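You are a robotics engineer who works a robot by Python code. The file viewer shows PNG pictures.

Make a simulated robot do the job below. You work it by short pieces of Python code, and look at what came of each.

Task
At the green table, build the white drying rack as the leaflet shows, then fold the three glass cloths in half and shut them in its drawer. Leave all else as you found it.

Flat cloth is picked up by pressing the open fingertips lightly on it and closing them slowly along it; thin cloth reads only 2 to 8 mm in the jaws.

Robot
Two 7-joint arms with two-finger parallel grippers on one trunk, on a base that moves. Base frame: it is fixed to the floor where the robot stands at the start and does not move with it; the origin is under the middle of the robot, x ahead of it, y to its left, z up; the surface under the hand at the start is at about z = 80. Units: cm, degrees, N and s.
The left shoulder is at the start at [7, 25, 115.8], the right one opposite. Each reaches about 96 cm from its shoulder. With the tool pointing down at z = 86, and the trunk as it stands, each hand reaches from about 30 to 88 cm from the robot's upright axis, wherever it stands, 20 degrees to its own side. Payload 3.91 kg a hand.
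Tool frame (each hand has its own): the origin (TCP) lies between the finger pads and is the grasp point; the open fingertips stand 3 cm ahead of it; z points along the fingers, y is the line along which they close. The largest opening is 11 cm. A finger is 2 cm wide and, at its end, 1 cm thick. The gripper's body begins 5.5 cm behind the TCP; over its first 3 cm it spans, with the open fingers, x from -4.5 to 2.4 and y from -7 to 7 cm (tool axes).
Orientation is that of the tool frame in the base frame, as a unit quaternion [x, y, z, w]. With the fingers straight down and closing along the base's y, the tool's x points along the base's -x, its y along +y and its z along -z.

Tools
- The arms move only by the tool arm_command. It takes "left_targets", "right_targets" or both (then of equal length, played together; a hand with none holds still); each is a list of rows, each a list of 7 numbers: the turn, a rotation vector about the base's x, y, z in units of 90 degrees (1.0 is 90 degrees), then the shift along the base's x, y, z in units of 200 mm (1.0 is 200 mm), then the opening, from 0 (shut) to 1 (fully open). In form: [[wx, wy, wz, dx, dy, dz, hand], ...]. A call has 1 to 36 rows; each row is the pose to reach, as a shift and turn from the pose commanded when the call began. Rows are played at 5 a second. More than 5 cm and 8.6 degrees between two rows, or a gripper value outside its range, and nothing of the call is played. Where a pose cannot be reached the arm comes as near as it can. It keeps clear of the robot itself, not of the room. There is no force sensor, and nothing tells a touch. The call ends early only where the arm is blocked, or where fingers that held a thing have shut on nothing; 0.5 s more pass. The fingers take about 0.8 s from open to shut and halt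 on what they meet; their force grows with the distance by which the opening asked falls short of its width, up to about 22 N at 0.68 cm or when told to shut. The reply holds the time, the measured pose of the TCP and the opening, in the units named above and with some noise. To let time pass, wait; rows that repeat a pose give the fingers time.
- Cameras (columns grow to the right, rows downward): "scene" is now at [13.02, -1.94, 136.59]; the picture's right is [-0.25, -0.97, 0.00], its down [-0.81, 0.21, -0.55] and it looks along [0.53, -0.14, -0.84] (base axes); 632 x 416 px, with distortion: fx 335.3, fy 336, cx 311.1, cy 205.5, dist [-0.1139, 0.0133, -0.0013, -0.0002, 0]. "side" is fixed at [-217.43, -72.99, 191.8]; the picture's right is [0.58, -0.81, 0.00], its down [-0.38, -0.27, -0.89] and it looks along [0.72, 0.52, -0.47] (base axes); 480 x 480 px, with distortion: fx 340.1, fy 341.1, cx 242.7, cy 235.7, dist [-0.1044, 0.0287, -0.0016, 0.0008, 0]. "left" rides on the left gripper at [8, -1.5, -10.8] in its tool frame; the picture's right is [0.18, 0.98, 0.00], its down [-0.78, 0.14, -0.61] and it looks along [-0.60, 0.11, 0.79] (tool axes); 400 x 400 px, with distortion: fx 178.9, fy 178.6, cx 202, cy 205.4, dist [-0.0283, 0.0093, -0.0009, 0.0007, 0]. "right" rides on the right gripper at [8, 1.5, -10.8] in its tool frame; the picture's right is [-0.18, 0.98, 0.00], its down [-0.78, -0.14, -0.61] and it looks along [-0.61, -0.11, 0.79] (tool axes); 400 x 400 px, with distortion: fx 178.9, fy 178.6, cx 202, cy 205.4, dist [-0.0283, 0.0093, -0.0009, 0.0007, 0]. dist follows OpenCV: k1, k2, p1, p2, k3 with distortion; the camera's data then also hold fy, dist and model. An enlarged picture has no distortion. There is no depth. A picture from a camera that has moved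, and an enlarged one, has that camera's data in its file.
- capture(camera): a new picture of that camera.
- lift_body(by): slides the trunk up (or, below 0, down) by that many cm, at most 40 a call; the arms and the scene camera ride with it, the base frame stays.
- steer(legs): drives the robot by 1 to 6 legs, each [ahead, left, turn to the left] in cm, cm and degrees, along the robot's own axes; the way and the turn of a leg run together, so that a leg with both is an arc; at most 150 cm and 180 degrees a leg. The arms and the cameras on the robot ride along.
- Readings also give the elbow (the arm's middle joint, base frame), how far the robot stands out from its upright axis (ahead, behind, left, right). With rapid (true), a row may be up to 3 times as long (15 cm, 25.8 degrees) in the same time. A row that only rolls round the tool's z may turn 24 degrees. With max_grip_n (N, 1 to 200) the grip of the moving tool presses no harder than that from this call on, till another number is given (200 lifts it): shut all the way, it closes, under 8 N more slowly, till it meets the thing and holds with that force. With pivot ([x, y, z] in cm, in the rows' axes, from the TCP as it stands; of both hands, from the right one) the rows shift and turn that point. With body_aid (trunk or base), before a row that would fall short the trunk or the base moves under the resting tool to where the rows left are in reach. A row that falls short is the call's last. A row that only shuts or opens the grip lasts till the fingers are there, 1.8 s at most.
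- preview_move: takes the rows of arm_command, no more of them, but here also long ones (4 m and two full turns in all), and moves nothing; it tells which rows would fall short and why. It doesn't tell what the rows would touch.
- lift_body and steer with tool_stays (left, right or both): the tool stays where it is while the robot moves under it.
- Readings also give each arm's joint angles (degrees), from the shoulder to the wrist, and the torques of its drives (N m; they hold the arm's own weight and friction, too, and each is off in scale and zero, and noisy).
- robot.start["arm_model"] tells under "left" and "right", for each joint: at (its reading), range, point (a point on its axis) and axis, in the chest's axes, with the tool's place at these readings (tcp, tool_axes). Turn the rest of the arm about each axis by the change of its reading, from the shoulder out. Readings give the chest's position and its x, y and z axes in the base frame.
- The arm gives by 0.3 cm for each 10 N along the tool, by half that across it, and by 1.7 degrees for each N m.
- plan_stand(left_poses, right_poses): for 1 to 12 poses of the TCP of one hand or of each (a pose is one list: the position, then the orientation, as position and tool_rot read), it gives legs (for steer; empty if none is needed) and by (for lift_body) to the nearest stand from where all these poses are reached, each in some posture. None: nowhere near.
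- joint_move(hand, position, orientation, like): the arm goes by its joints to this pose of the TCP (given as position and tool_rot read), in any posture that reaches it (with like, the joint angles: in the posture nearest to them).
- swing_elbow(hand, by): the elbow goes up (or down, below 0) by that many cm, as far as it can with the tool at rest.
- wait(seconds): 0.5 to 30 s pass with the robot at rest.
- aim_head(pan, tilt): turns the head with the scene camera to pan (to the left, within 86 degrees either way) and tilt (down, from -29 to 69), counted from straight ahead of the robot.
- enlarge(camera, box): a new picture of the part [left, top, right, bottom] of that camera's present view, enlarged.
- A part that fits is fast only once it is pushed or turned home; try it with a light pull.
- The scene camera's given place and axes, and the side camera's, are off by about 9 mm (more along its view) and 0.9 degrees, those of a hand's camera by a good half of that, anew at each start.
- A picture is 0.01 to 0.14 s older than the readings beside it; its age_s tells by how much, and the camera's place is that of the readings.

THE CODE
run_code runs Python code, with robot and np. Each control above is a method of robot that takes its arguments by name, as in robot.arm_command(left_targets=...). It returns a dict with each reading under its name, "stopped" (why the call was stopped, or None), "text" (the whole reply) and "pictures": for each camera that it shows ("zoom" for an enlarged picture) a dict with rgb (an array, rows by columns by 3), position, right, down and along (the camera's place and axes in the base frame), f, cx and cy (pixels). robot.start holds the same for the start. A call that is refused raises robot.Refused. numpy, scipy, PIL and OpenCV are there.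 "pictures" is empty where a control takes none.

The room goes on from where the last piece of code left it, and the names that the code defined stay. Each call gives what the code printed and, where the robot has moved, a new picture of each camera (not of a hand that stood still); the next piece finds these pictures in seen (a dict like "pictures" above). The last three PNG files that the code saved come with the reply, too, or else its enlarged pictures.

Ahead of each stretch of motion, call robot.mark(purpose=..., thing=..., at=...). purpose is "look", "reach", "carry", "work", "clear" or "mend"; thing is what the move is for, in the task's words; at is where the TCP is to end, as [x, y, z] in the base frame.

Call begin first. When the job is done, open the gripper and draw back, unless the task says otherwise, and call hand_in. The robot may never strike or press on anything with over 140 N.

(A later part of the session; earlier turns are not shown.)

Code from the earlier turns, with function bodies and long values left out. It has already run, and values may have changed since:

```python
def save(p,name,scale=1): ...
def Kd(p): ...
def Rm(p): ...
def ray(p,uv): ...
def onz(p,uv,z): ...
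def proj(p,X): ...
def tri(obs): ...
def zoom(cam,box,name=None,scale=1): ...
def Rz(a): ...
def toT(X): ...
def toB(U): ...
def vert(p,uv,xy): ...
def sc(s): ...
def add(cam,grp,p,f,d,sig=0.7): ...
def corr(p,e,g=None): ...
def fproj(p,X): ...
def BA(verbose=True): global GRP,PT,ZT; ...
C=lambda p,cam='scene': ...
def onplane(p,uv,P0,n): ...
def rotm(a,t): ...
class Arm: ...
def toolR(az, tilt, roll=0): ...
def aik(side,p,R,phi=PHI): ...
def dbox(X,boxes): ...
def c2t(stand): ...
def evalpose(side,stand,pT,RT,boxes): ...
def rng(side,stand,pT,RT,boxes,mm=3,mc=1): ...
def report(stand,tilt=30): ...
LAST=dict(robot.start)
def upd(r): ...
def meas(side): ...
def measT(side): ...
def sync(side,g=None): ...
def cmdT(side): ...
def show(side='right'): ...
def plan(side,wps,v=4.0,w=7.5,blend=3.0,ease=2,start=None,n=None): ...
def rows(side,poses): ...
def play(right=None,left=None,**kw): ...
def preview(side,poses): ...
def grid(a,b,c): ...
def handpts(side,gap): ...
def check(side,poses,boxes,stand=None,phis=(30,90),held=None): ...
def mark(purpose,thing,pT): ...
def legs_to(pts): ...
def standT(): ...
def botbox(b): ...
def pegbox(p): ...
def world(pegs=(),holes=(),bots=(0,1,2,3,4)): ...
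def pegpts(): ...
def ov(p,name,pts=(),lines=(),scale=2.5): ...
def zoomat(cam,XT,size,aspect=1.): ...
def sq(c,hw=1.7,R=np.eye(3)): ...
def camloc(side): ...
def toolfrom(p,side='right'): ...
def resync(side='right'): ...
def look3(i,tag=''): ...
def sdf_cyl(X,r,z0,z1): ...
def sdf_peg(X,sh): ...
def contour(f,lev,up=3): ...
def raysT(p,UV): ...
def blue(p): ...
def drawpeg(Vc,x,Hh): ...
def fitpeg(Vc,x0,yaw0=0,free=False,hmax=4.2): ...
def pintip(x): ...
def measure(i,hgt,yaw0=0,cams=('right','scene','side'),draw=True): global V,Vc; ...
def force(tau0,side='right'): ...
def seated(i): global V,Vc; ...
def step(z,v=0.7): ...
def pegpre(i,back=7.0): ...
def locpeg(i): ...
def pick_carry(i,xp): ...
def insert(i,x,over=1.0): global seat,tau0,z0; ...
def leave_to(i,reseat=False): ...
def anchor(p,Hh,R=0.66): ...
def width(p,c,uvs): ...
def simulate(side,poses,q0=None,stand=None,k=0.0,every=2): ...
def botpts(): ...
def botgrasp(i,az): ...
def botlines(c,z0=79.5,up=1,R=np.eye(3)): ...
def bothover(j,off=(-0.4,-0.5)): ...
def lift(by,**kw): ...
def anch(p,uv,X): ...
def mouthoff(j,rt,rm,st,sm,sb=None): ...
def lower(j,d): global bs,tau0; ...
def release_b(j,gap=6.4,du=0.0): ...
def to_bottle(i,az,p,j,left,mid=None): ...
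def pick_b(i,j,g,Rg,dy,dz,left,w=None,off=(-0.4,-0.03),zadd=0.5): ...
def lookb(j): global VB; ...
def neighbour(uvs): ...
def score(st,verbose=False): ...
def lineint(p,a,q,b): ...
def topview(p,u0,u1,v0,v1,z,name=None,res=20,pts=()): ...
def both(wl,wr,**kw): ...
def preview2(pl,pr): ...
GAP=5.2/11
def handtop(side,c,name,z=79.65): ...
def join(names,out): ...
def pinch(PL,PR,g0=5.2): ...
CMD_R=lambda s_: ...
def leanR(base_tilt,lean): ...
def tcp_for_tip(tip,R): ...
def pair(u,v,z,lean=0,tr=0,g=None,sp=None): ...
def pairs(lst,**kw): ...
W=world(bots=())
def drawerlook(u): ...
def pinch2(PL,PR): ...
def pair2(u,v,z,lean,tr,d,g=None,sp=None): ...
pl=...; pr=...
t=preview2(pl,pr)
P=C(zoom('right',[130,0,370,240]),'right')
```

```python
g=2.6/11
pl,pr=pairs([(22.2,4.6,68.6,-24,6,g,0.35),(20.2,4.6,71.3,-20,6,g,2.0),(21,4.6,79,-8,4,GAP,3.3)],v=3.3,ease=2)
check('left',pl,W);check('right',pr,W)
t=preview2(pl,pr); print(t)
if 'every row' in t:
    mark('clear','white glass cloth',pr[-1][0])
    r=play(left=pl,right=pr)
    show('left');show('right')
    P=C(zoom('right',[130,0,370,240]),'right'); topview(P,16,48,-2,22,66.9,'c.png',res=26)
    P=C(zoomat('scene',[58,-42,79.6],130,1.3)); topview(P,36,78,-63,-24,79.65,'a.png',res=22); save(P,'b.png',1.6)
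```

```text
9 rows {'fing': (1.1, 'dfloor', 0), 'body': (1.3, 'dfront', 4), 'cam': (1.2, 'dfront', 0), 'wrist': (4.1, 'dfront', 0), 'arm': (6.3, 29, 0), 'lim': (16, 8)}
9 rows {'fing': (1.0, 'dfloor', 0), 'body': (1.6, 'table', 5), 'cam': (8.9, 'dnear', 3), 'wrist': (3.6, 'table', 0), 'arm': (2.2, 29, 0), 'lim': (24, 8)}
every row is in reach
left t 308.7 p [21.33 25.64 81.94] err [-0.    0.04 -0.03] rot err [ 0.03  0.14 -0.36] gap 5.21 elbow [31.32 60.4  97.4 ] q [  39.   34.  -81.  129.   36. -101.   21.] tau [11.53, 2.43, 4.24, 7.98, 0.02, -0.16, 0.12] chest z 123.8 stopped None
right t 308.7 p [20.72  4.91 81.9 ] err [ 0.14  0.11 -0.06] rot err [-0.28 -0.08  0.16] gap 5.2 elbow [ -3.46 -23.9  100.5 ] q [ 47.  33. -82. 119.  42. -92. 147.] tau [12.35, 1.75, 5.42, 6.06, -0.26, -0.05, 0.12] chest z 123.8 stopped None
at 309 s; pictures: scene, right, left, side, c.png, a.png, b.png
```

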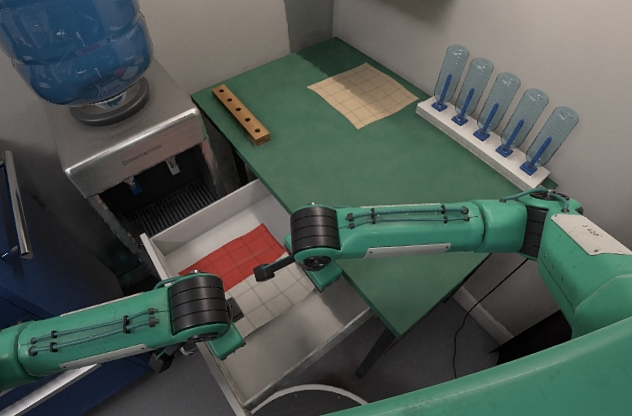

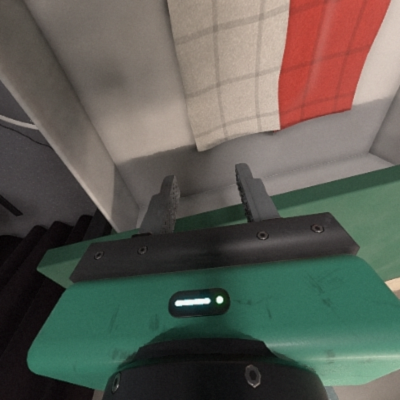

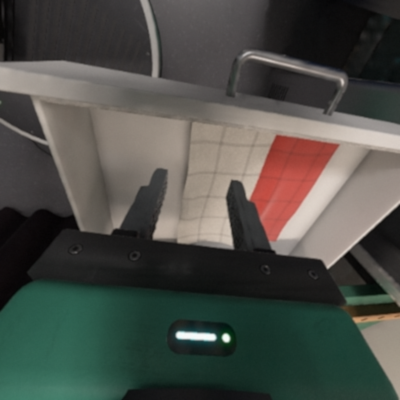

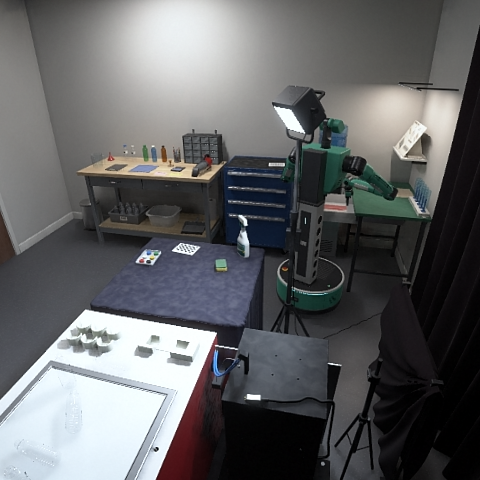

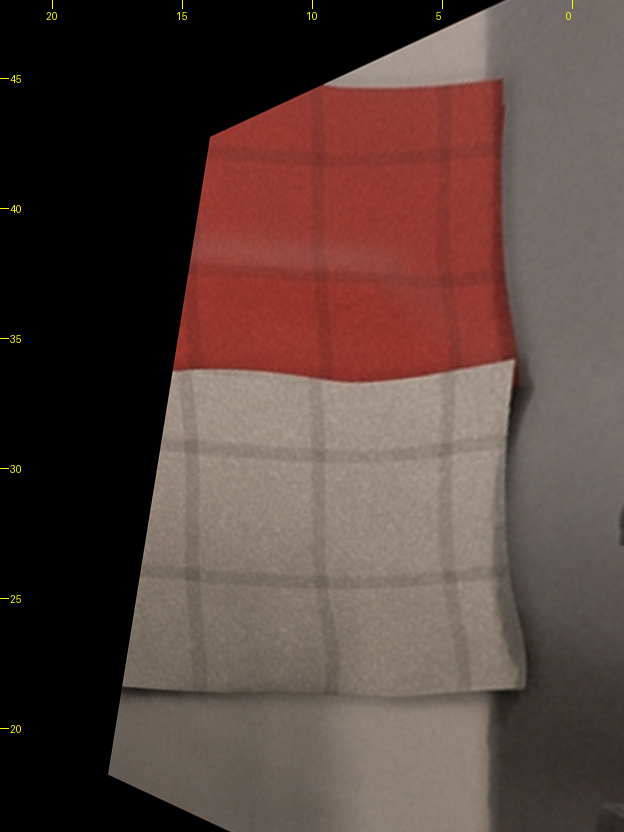

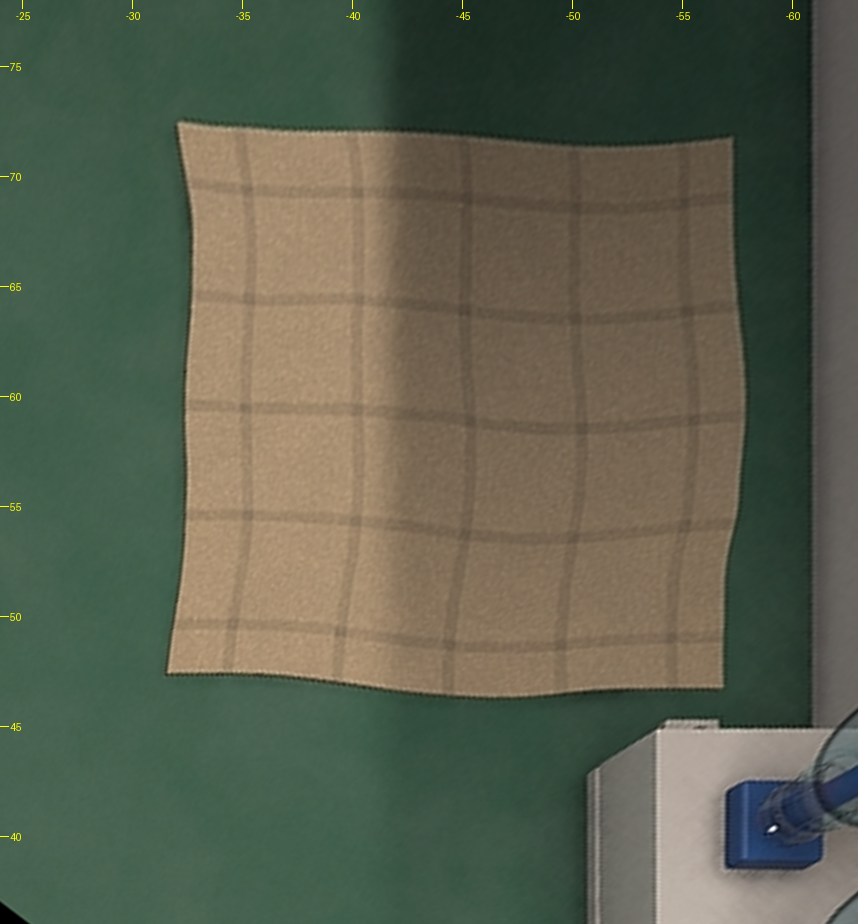

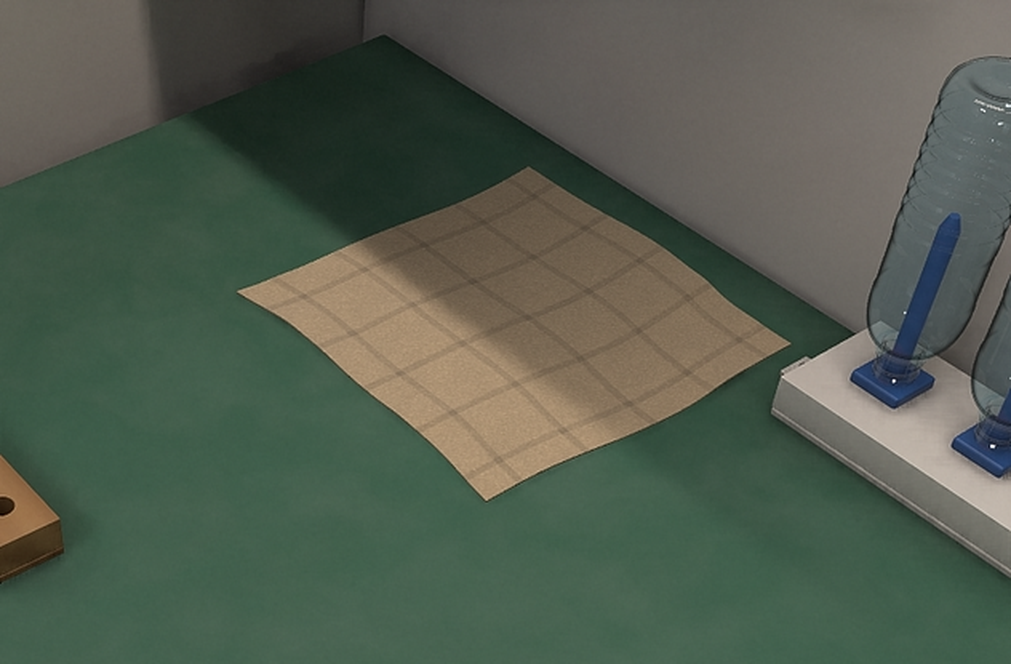

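```python
Rs=toolR(-55,33); c0=np.array([52.8,-36.8,0]); GS=7.0/11
def tipS(c,z): return tcp_for_tip([c[0],c[1],z],Rs)
print(Rs[:,1],Rs[:,2])
pr=plan('right',[([22.5,2.8,88],None,None),(tipS(c0,84.5)+[-2,2,1],Rs,GS),(tipS(c0,83.0),Rs,GS,2.5)],v=4.4,ease=2)
check('right',pr,W); print(preview('right',pr)); simulate('right',pr,every=3)
c1=c0+[-2.3,7.6,0]; c2=c0+[-20.5,25.5,0]
ps=plan('right',[(tipS(c0,80.3),Rs,GS),(tipS(c1,80.3),Rs,GS),(tipS(c2,80.3),Rs,GS)],v=2.5,start=pr[-1])
check('right',ps,W); print(preview('right',pr+ps)); simulate('right',pr+ps,every=4)
```

```text
[0.82 0.57 0.  ] [ 0.31 -0.45 -0.84]
16 rows {'fing': (3.0, 'table', 15), 'body': (8.2, 'table', 0), 'cam': (8.0, 'table', 15), 'wrist': (10.0, 'shelf', 14), 'arm': (4.7, 29, 4), 'lim': (23, 1)}
every row is in reach
0 [20.88  4.5  82.89] phi 70.0 q [ 50  34 -84 119  45 -90 148] E [ -3. -25. 102.] m 24.0
3 [25.94 -1.76 88.  ] phi 70.0 q [ 54  35 -75 115  49 -95 134] E [ -2. -26. 104.] m 20.0
6 [ 33.66 -11.98  88.01] phi 70.0 q [ 55  35 -70  99  45 -92 109] E [ -2. -26. 105.] m 23.0
9 [ 41.23 -22.03  88.01] phi 70.0 q [ 59  32 -68  80  40 -83  86] E [  1. -25. 106.] m 32.0
12 [ 48.8  -32.    87.83] phi 70.0 q [ 64  24 -68  53  36 -68  64] E [  6. -22. 108.] m 47.0
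15 [ 51.86 -35.46  85.52] phi 70.0 q [ 67  16 -69  32  39 -57  55] E [ 11. -18. 109.] m 30.0
17 rows {'fing': (0.3, 'table', 16), 'body': (6.6, 'table', 2), 'cam': (5.3, 'table', 2), 'wrist': (10.6, 'shelf', 0), 'arm': (4.0, 29, 14), 'lim': (28, 1)}
every row is in reach
0 [20.88  4.5  82.89] phi 70.0 q [ 50  34 -84 119  45 -90 148] E [ -3. -25. 102.] m 24.0
4 [28.6  -5.29 88.  ] phi 70.0 q [ 54  36 -73 110  48 -94 125] E [ -2. -26. 105.] m 21.0
8 [ 38.71 -18.68  88.01] phi 70.0 q [ 58  33 -68  87  41 -86  94] E [ -0. -26. 106.] m 29.0
12 [ 48.8  -32.    87.83] phi 70.0 q [ 64  24 -68  53  36 -68  64] E [  6. -22. 108.] m 47.0
16 [ 51.86 -35.46  84.94] phi 70.0 q [ 67  15 -69  30  39 -56  54] E [ 11. -18. 109.] m 28.0
20 [ 49.75 -28.88  82.82] phi 70.0 q [ 61  20 -70  49  33 -64  67] E [  8. -20. 106.] m 43.0
24 [ 43.41 -21.81  82.82] phi 70.0 q [ 55  28 -70  74  28 -75  79] E [  2. -23. 104.] m 40.0
28 [ 36.45 -14.96  82.82] phi 70.0 q [ 51  32 -73  93  24 -85  89] E [ -2. -24. 102.] m 30.0
32 [31.36 -9.96 82.82] phi 70.0 q [ 49  34 -76 104  22 -91  97] E [ -3. -25. 102.] m 24.0
at 309 s; pictures: scene, side
```

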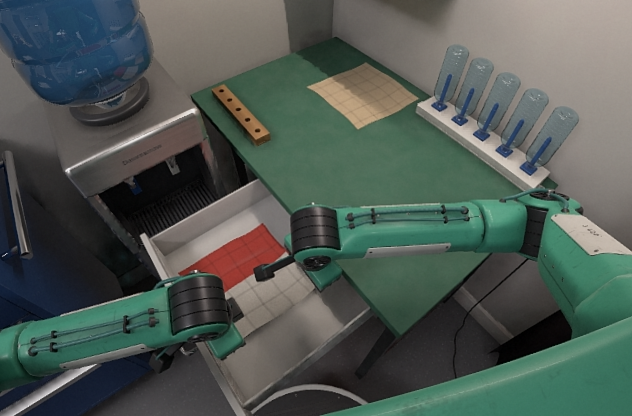

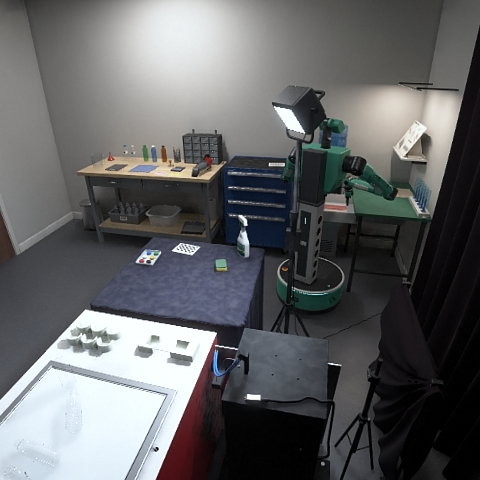

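```python
mark('reach','tan glass cloth',pr[-1][0])
r=play(right=pr)
show('right')
p,R=measT('right'); tips=[p+R@[0,y,3] for y in(-4,4)]; print(tips)
P=C(zoom('right',[40,0,360,260]),'right'); topview(P,42,70,-52,-26,79.65,'a.png',res=24,pts=tips)
ov(C(zoomat('side',[53,-40,81],40),'side'),'b.png',scale=1.5)
```

```text
right t 312.7 p [ 51.97 -35.39  85.41] err [ 0.11  0.07 -0.11] rot err [-0.06  0.02  0.28] gap 7.1 elbow [ 10.52 -19.76 111.08] q [ 70.  18. -82.  34.  49. -55.  59.] tau [23.81, 1.92, 3.9, 1.77, -0.54, 0.11, 0.03] chest z 123.83 stopped None
[array([ 49.65, -39.04,  82.9 ]), array([ 56.18, -34.42,  82.89])]
at 313 s; pictures: scene, right, side, a.png, b.png
```

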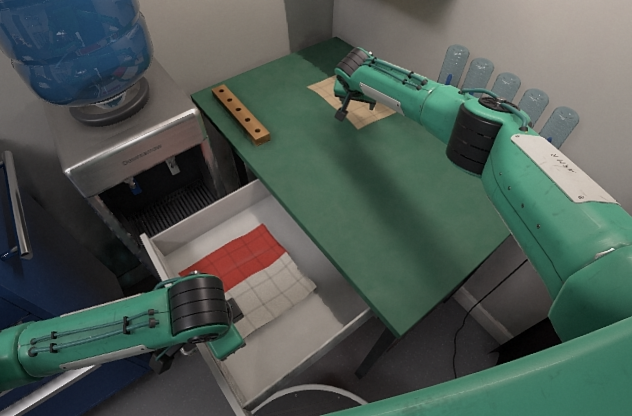

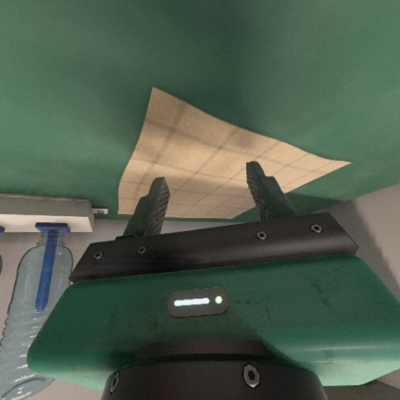

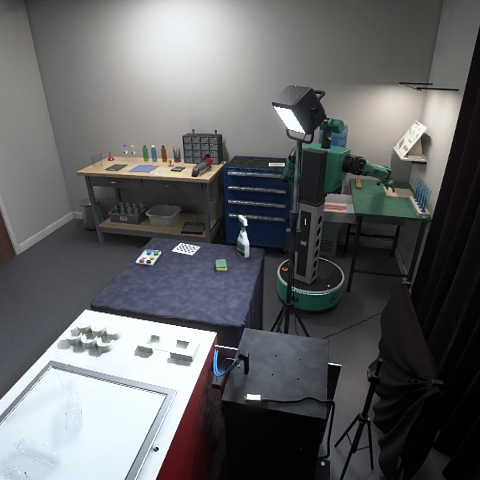

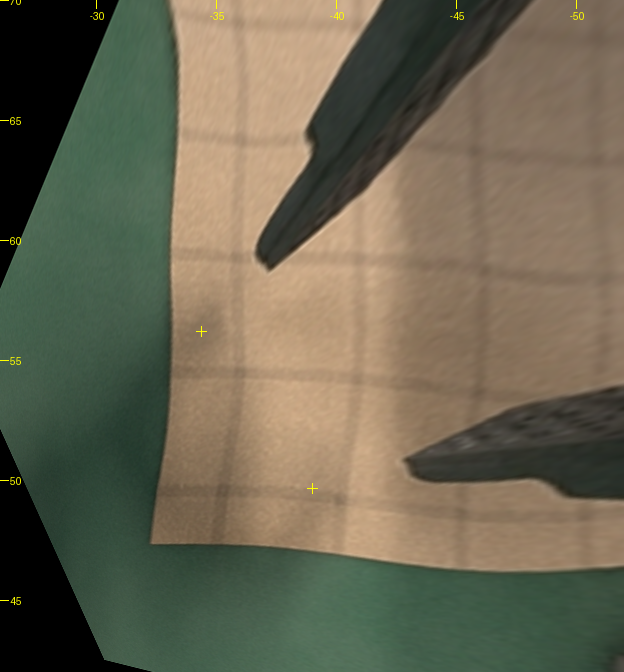

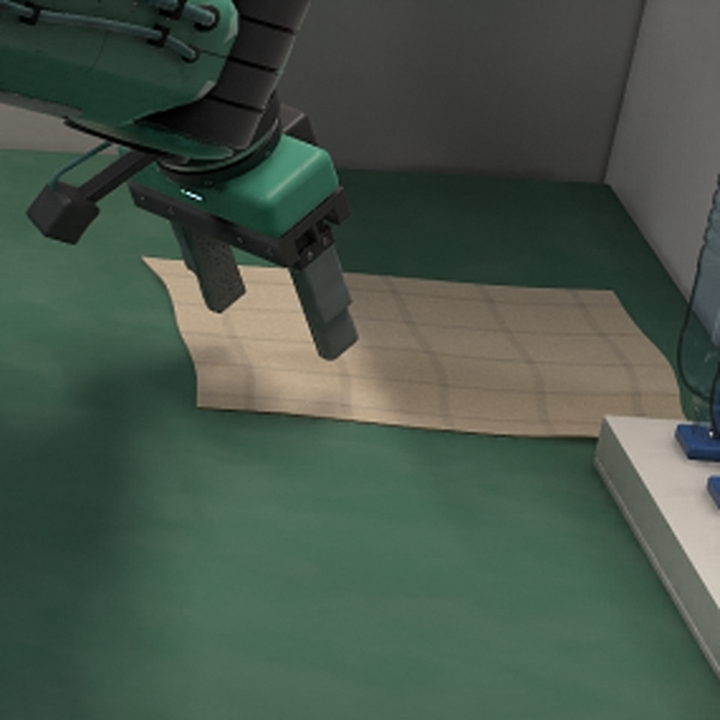

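```python
c0=np.array([52.8,-38.1,0]); tr0=np.array(LAST['right_joint torques'])
pr=plan('right',[(tipS(c0,81.2),Rs,GS,1.8),(tipS(c0,80.15),Rs,GS,.7)],ease=1)
t=preview('right',pr); print(t)
if 'every row' in t:
    mark('reach','tan glass cloth',pr[-1][0])
    r=play(right=pr); show('right'); print(force(tr0))
    ov(C(zoomat('side',[53,-40,81],40),'side'),'b.png',scale=1.5)
    save(zoom('right',[100,60,340,240]),'a.png',1.8)
```

```text
every row is in reach
right t 314.1 p [ 52.05 -36.71  82.9 ] err [0.19 0.05 0.23] rot err [-0.32  0.09  0.33] gap 6.94 elbow [ 12.24 -16.9  110.21] q [ 69.  13. -80.  23.  50. -50.  53.] tau [18.84, 0.13, 1.63, 2.05, 0.04, 0.2, -0.11] chest z 123.85 stopped None
[ 3.38 -0.16 -8.22]
at 314 s; pictures: scene, right, side, b.png, a.png
```

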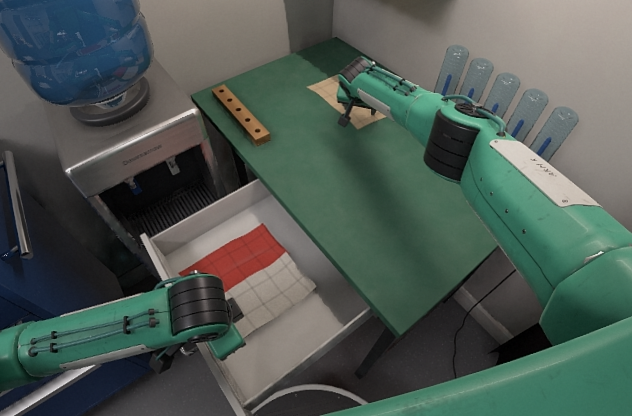

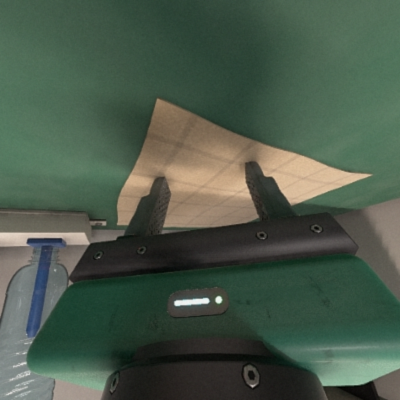

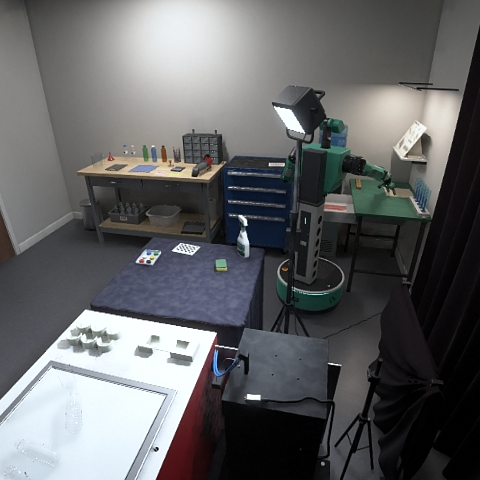

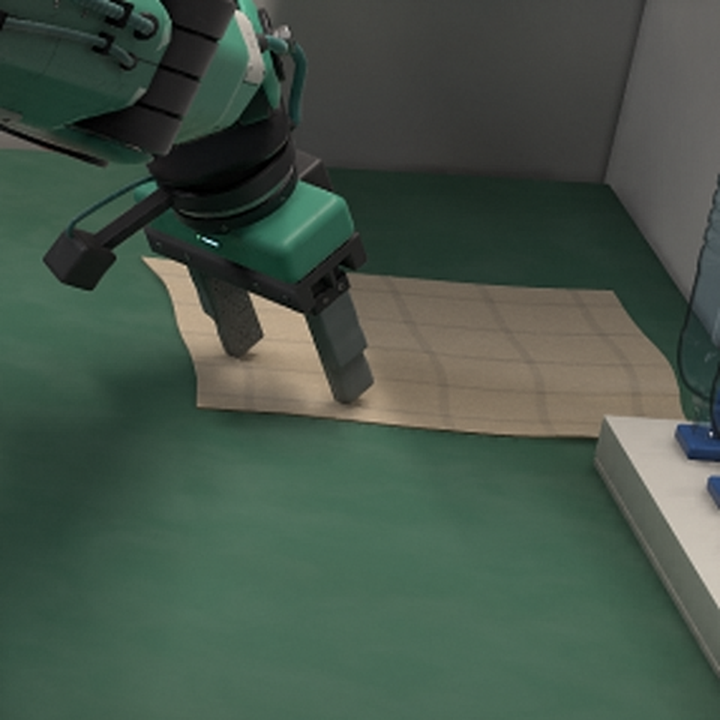

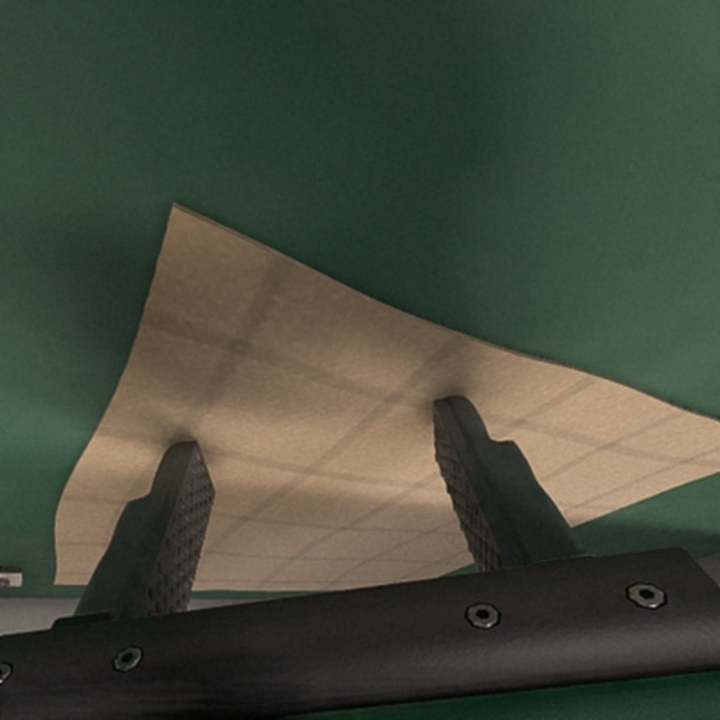

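```python
c1=c0+[-2.4,7.6,0]
pr=plan('right',[(tipS(c1,80.17),Rs,GS)],v=1.4,ease=2)
mark('carry','tan glass cloth',tipS(c0+[-20.5,25.5,0],80.17))
r=play(right=pr); show('right'); print(force(tr0))
ov(C(zoomat('side',[53,-36,81],44),'side'),'b.png',scale=1.5)
save(zoom('right',[100,60,340,240]),'a.png',1.8)
```

```text
right t 316.1 p [ 49.57 -29.26  82.93] err [ 0.11 -0.1   0.24] rot err [-0.61 -0.14  0.19] gap 6.92 elbow [  7.84 -21.79 109.6 ] q [ 68.  22. -85.  52.  42. -61.  73.] tau [16.38, -2.95, 3.25, 3.33, 0.69, 0.02, 0.01] chest z 123.77 stopped None
[-0.98  5.44 -6.71]
at 316 s; pictures: scene, right, side, b.png, a.png
```

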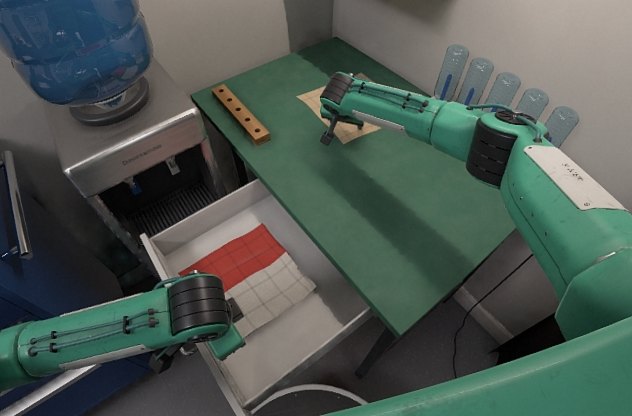

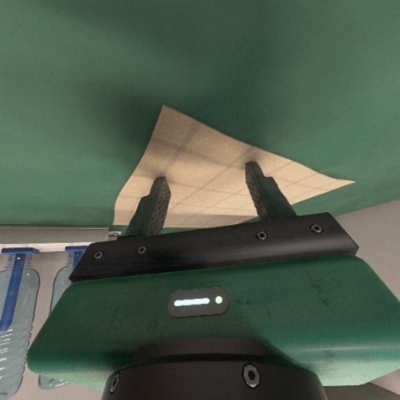

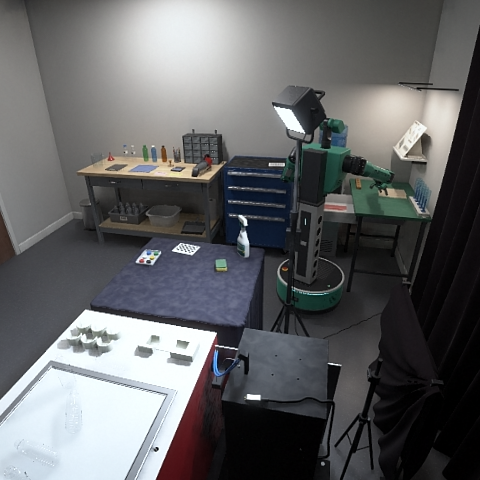

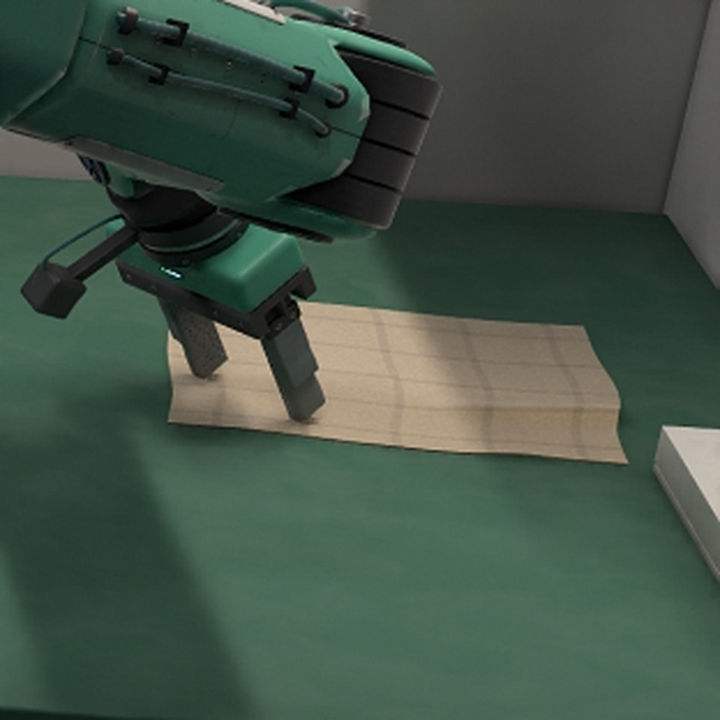

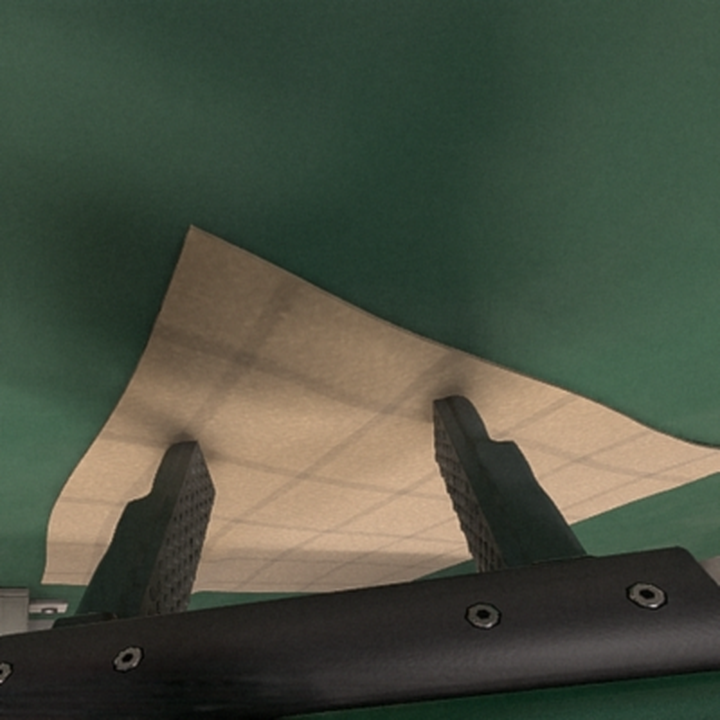

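```python
P=C(zoomat('scene',[56,-34,79.6],130,1.3)); topview(P,36,78,-58,-16,79.65,'a.png',res=20)
P=C(zoomat('side',[56,-36,80],44),'side'); topview(P,36,78,-58,-16,79.65,'b.png',res=20)
```

```text
at 316 s; pictures: a.png, b.png
```

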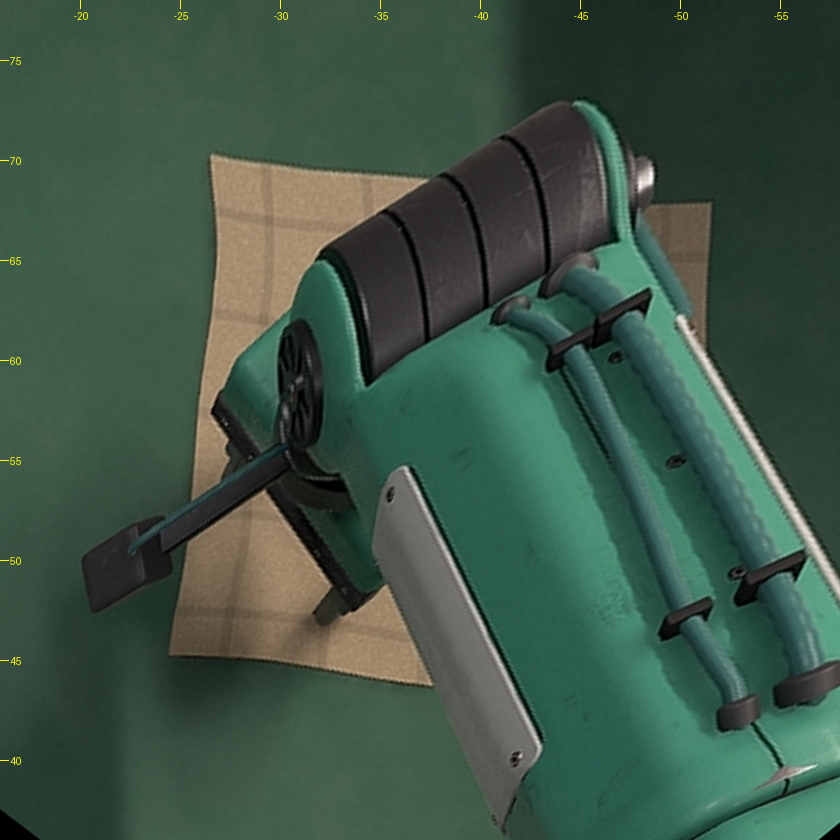

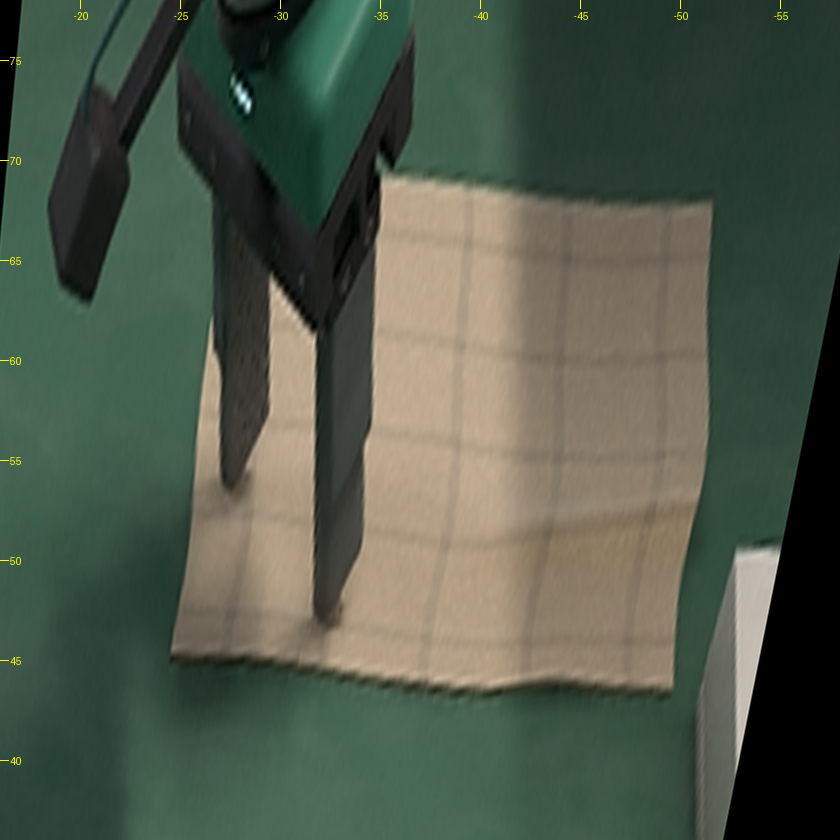

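```python
c2=c1+[-18,19.6,0]
pr=plan('right',[(tipS(c2,80.19),Rs,GS)],v=2.0,ease=3)
t=preview('right',pr); print(t)
mark('carry','tan glass cloth',pr[-1][0])
r=play(right=pr); show('right'); print(force(tr0))
P=C(zoomat('side',[40,-19,80],44),'side'); topview(P,20,62,-40,2,79.65,'a.png',res=20); save(P,'b.png',1.5)
save(zoom('right',[100,60,340,240]),'c.png',1.8)
```

```text
every row is in reach
right t 319.8 p [31.68 -9.57 82.97] err [ 0.22 -0.01  0.26] rot err [-0.62 -0.28  0.34] gap 6.92 elbow [ -0.37 -26.41 106.8 ] q [ 60.  34. -91. 104.  28. -88. 106.] tau [11.8, 0.1, 4.19, 4.64, 0.85, 0.07, -0.09] chest z 123.82 stopped None
[-6.5   5.44 -3.78]
at 320 s; pictures: scene, right, side, a.png, b.png, c.png
```

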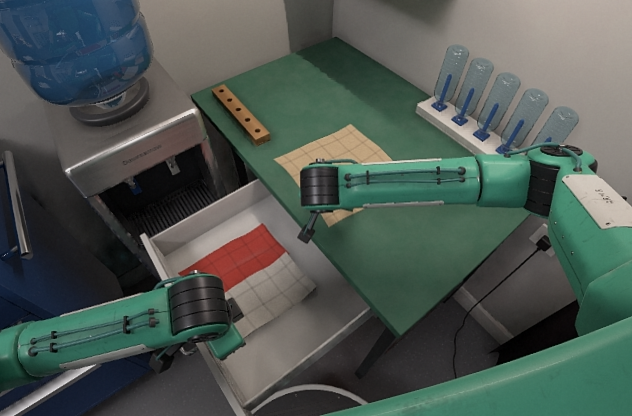

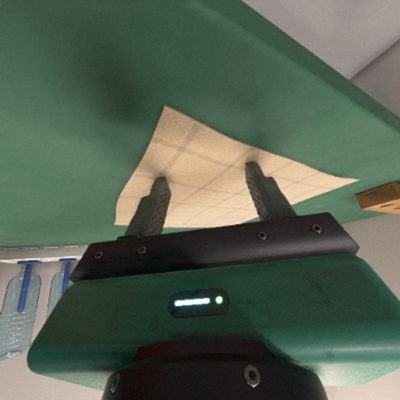

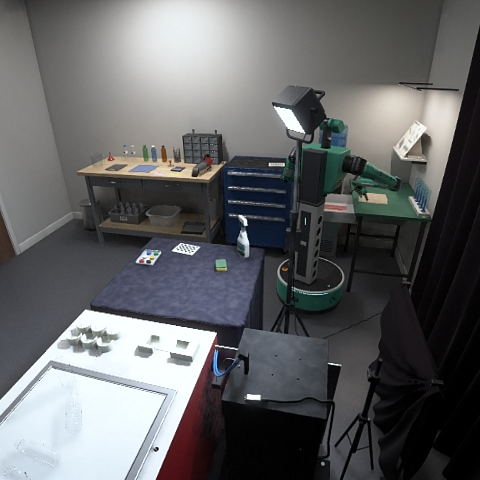

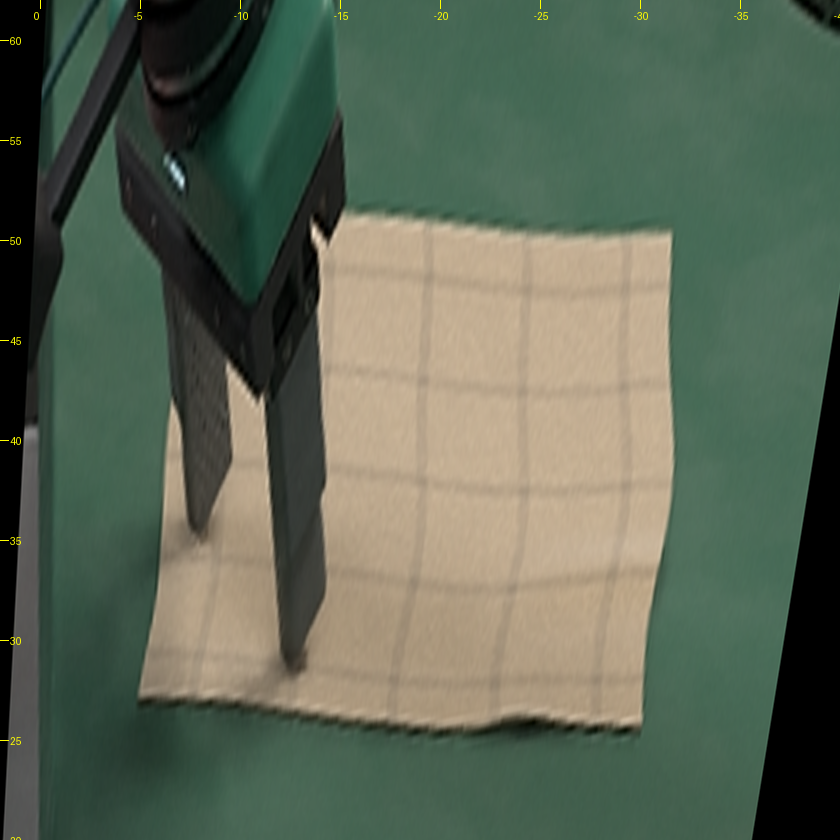

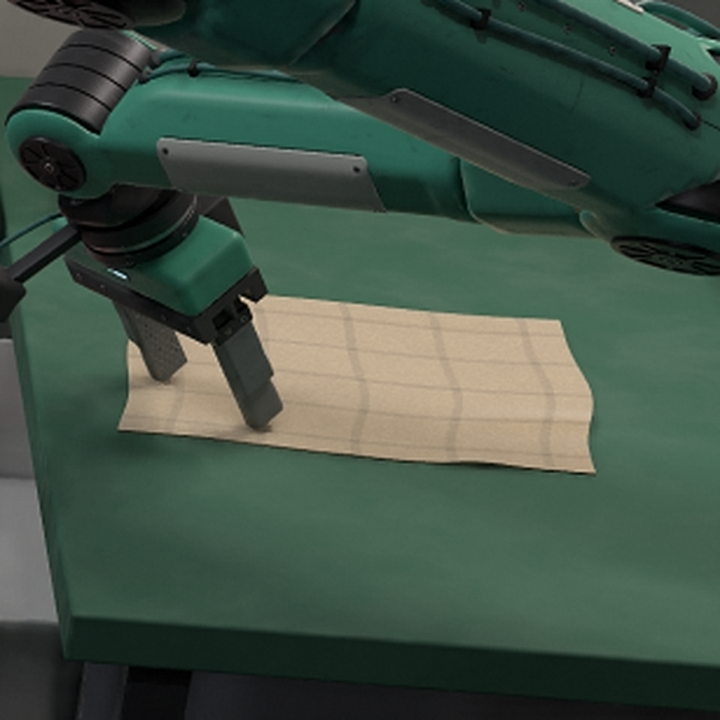

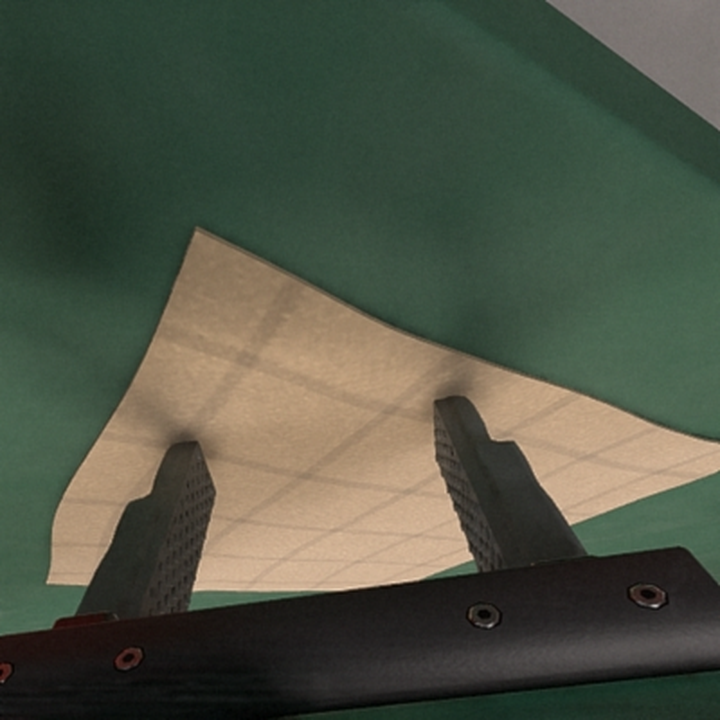

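```python
Rt=toolR(-92.5,0)
WL=np.array([39.0+.65,-9.1+.2,86.5]); WR=np.array([37.85-.25,-28.9-.25,86.5])
p0=cmdT('right')[0]
wl=[([23,23.5,87.5],leanR(0,-5),GAP),(WL+[-1,2.5,1.2],Rt,GAP),(WL,Rt,GAP)]
wr=[(p0+[0,0,3.2],Rs,GS,1.6),(WR+[-.6,2,1],Rt,GAP,2.8),(WR,Rt,GAP,2.8)]
pl,pr=both(wl,wr,v=4.2,ease=2)
check('left',pl,W);check('right',pr,W)
t=preview2(pl,pr); print(t)
for a,b in zip(pl,pr): print(np.round(a[0],1),np.round(b[0],1))
if 'every row' in t:
    mark('reach','tan glass cloth',WR)
    r=play(left=pl,right=pr)
    show('left');show('right')
    handtop('left',[39.5,-9],'l.png'); handtop('right',[38,-29],'r.png'); join(['l.png','r.png'],'a.png')
```

```text
13 rows {'fing': (4.0, 'table', 12), 'body': (10.9, 'dfront', 0), 'cam': (14.8, 'dfront', 0), 'wrist': (17.9, 'dfront', 0), 'arm': (6.4, 70, 2), 'lim': (14, 12)}
13 rows {'fing': (0.5, 'table', 0), 'body': (6.8, 'table', 0), 'cam': (5.8, 'table', 0), 'wrist': (9.4, 'shelf', 12), 'arm': (4.1, 29, 0), 'lim': (30, 2)}
every row is in reach
[21.6 25.3 82.8] [31.5 -9.6 83. ]
[22.4 24.2 85.2] [31.5 -9.6 83.9]
[23.7 22.  87.1] [31.6 -9.9 85.2]
[25.5 18.7 87.5] [ 31.9 -11.1  85.9]
[27.4 15.2 87.6] [ 32.6 -13.3  86.2]
[29.2 11.6 87.6] [ 33.4 -15.6  86.5]
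[31.   8.3 87.6] [ 34.1 -18.   86.7]
[32.8  4.8 87.6] [ 34.8 -20.3  86.9]
[34.7  1.2 87.6] [ 35.6 -22.7  87.1]
[36.5 -2.3 87.7] [ 36.3 -24.9  87.3]
[38.2 -5.6 87.4] [ 37.  -27.2  87.1]
[39.3 -8.1 86.9] [ 37.4 -28.6  86.7]
[39.7 -8.9 86.5] [ 37.6 -29.2  86.5]
left t 323.4 p [39.66 -8.91 86.47] err [ 0.01 -0.01 -0.03] rot err [ 0.1   0.06 -0.15] gap 5.21 elbow [ 31.31  27.57 107.21] q [ 64. -10. -71.  49.  56. -90. -12.] tau [23.48, -3.89, 4.32, 5.62, 0.28, -0.08, -0.06] chest z 123.74 stopped None
right t 323.4 p [ 37.54 -29.12  86.45] err [-0.06  0.03 -0.05] rot err [ 0.06 -0.1   0.26] gap 5.22 elbow [  0.32 -27.56 109.79] q [ 64.  36. -70.  64.  69. -85.  93.] tau [20.26, 3.75, 5.7, 3.65, -0.22, 0.0, 0.01] chest z 123.74 stopped None
at 323 s; pictures: scene, right, left, side, a.png
```

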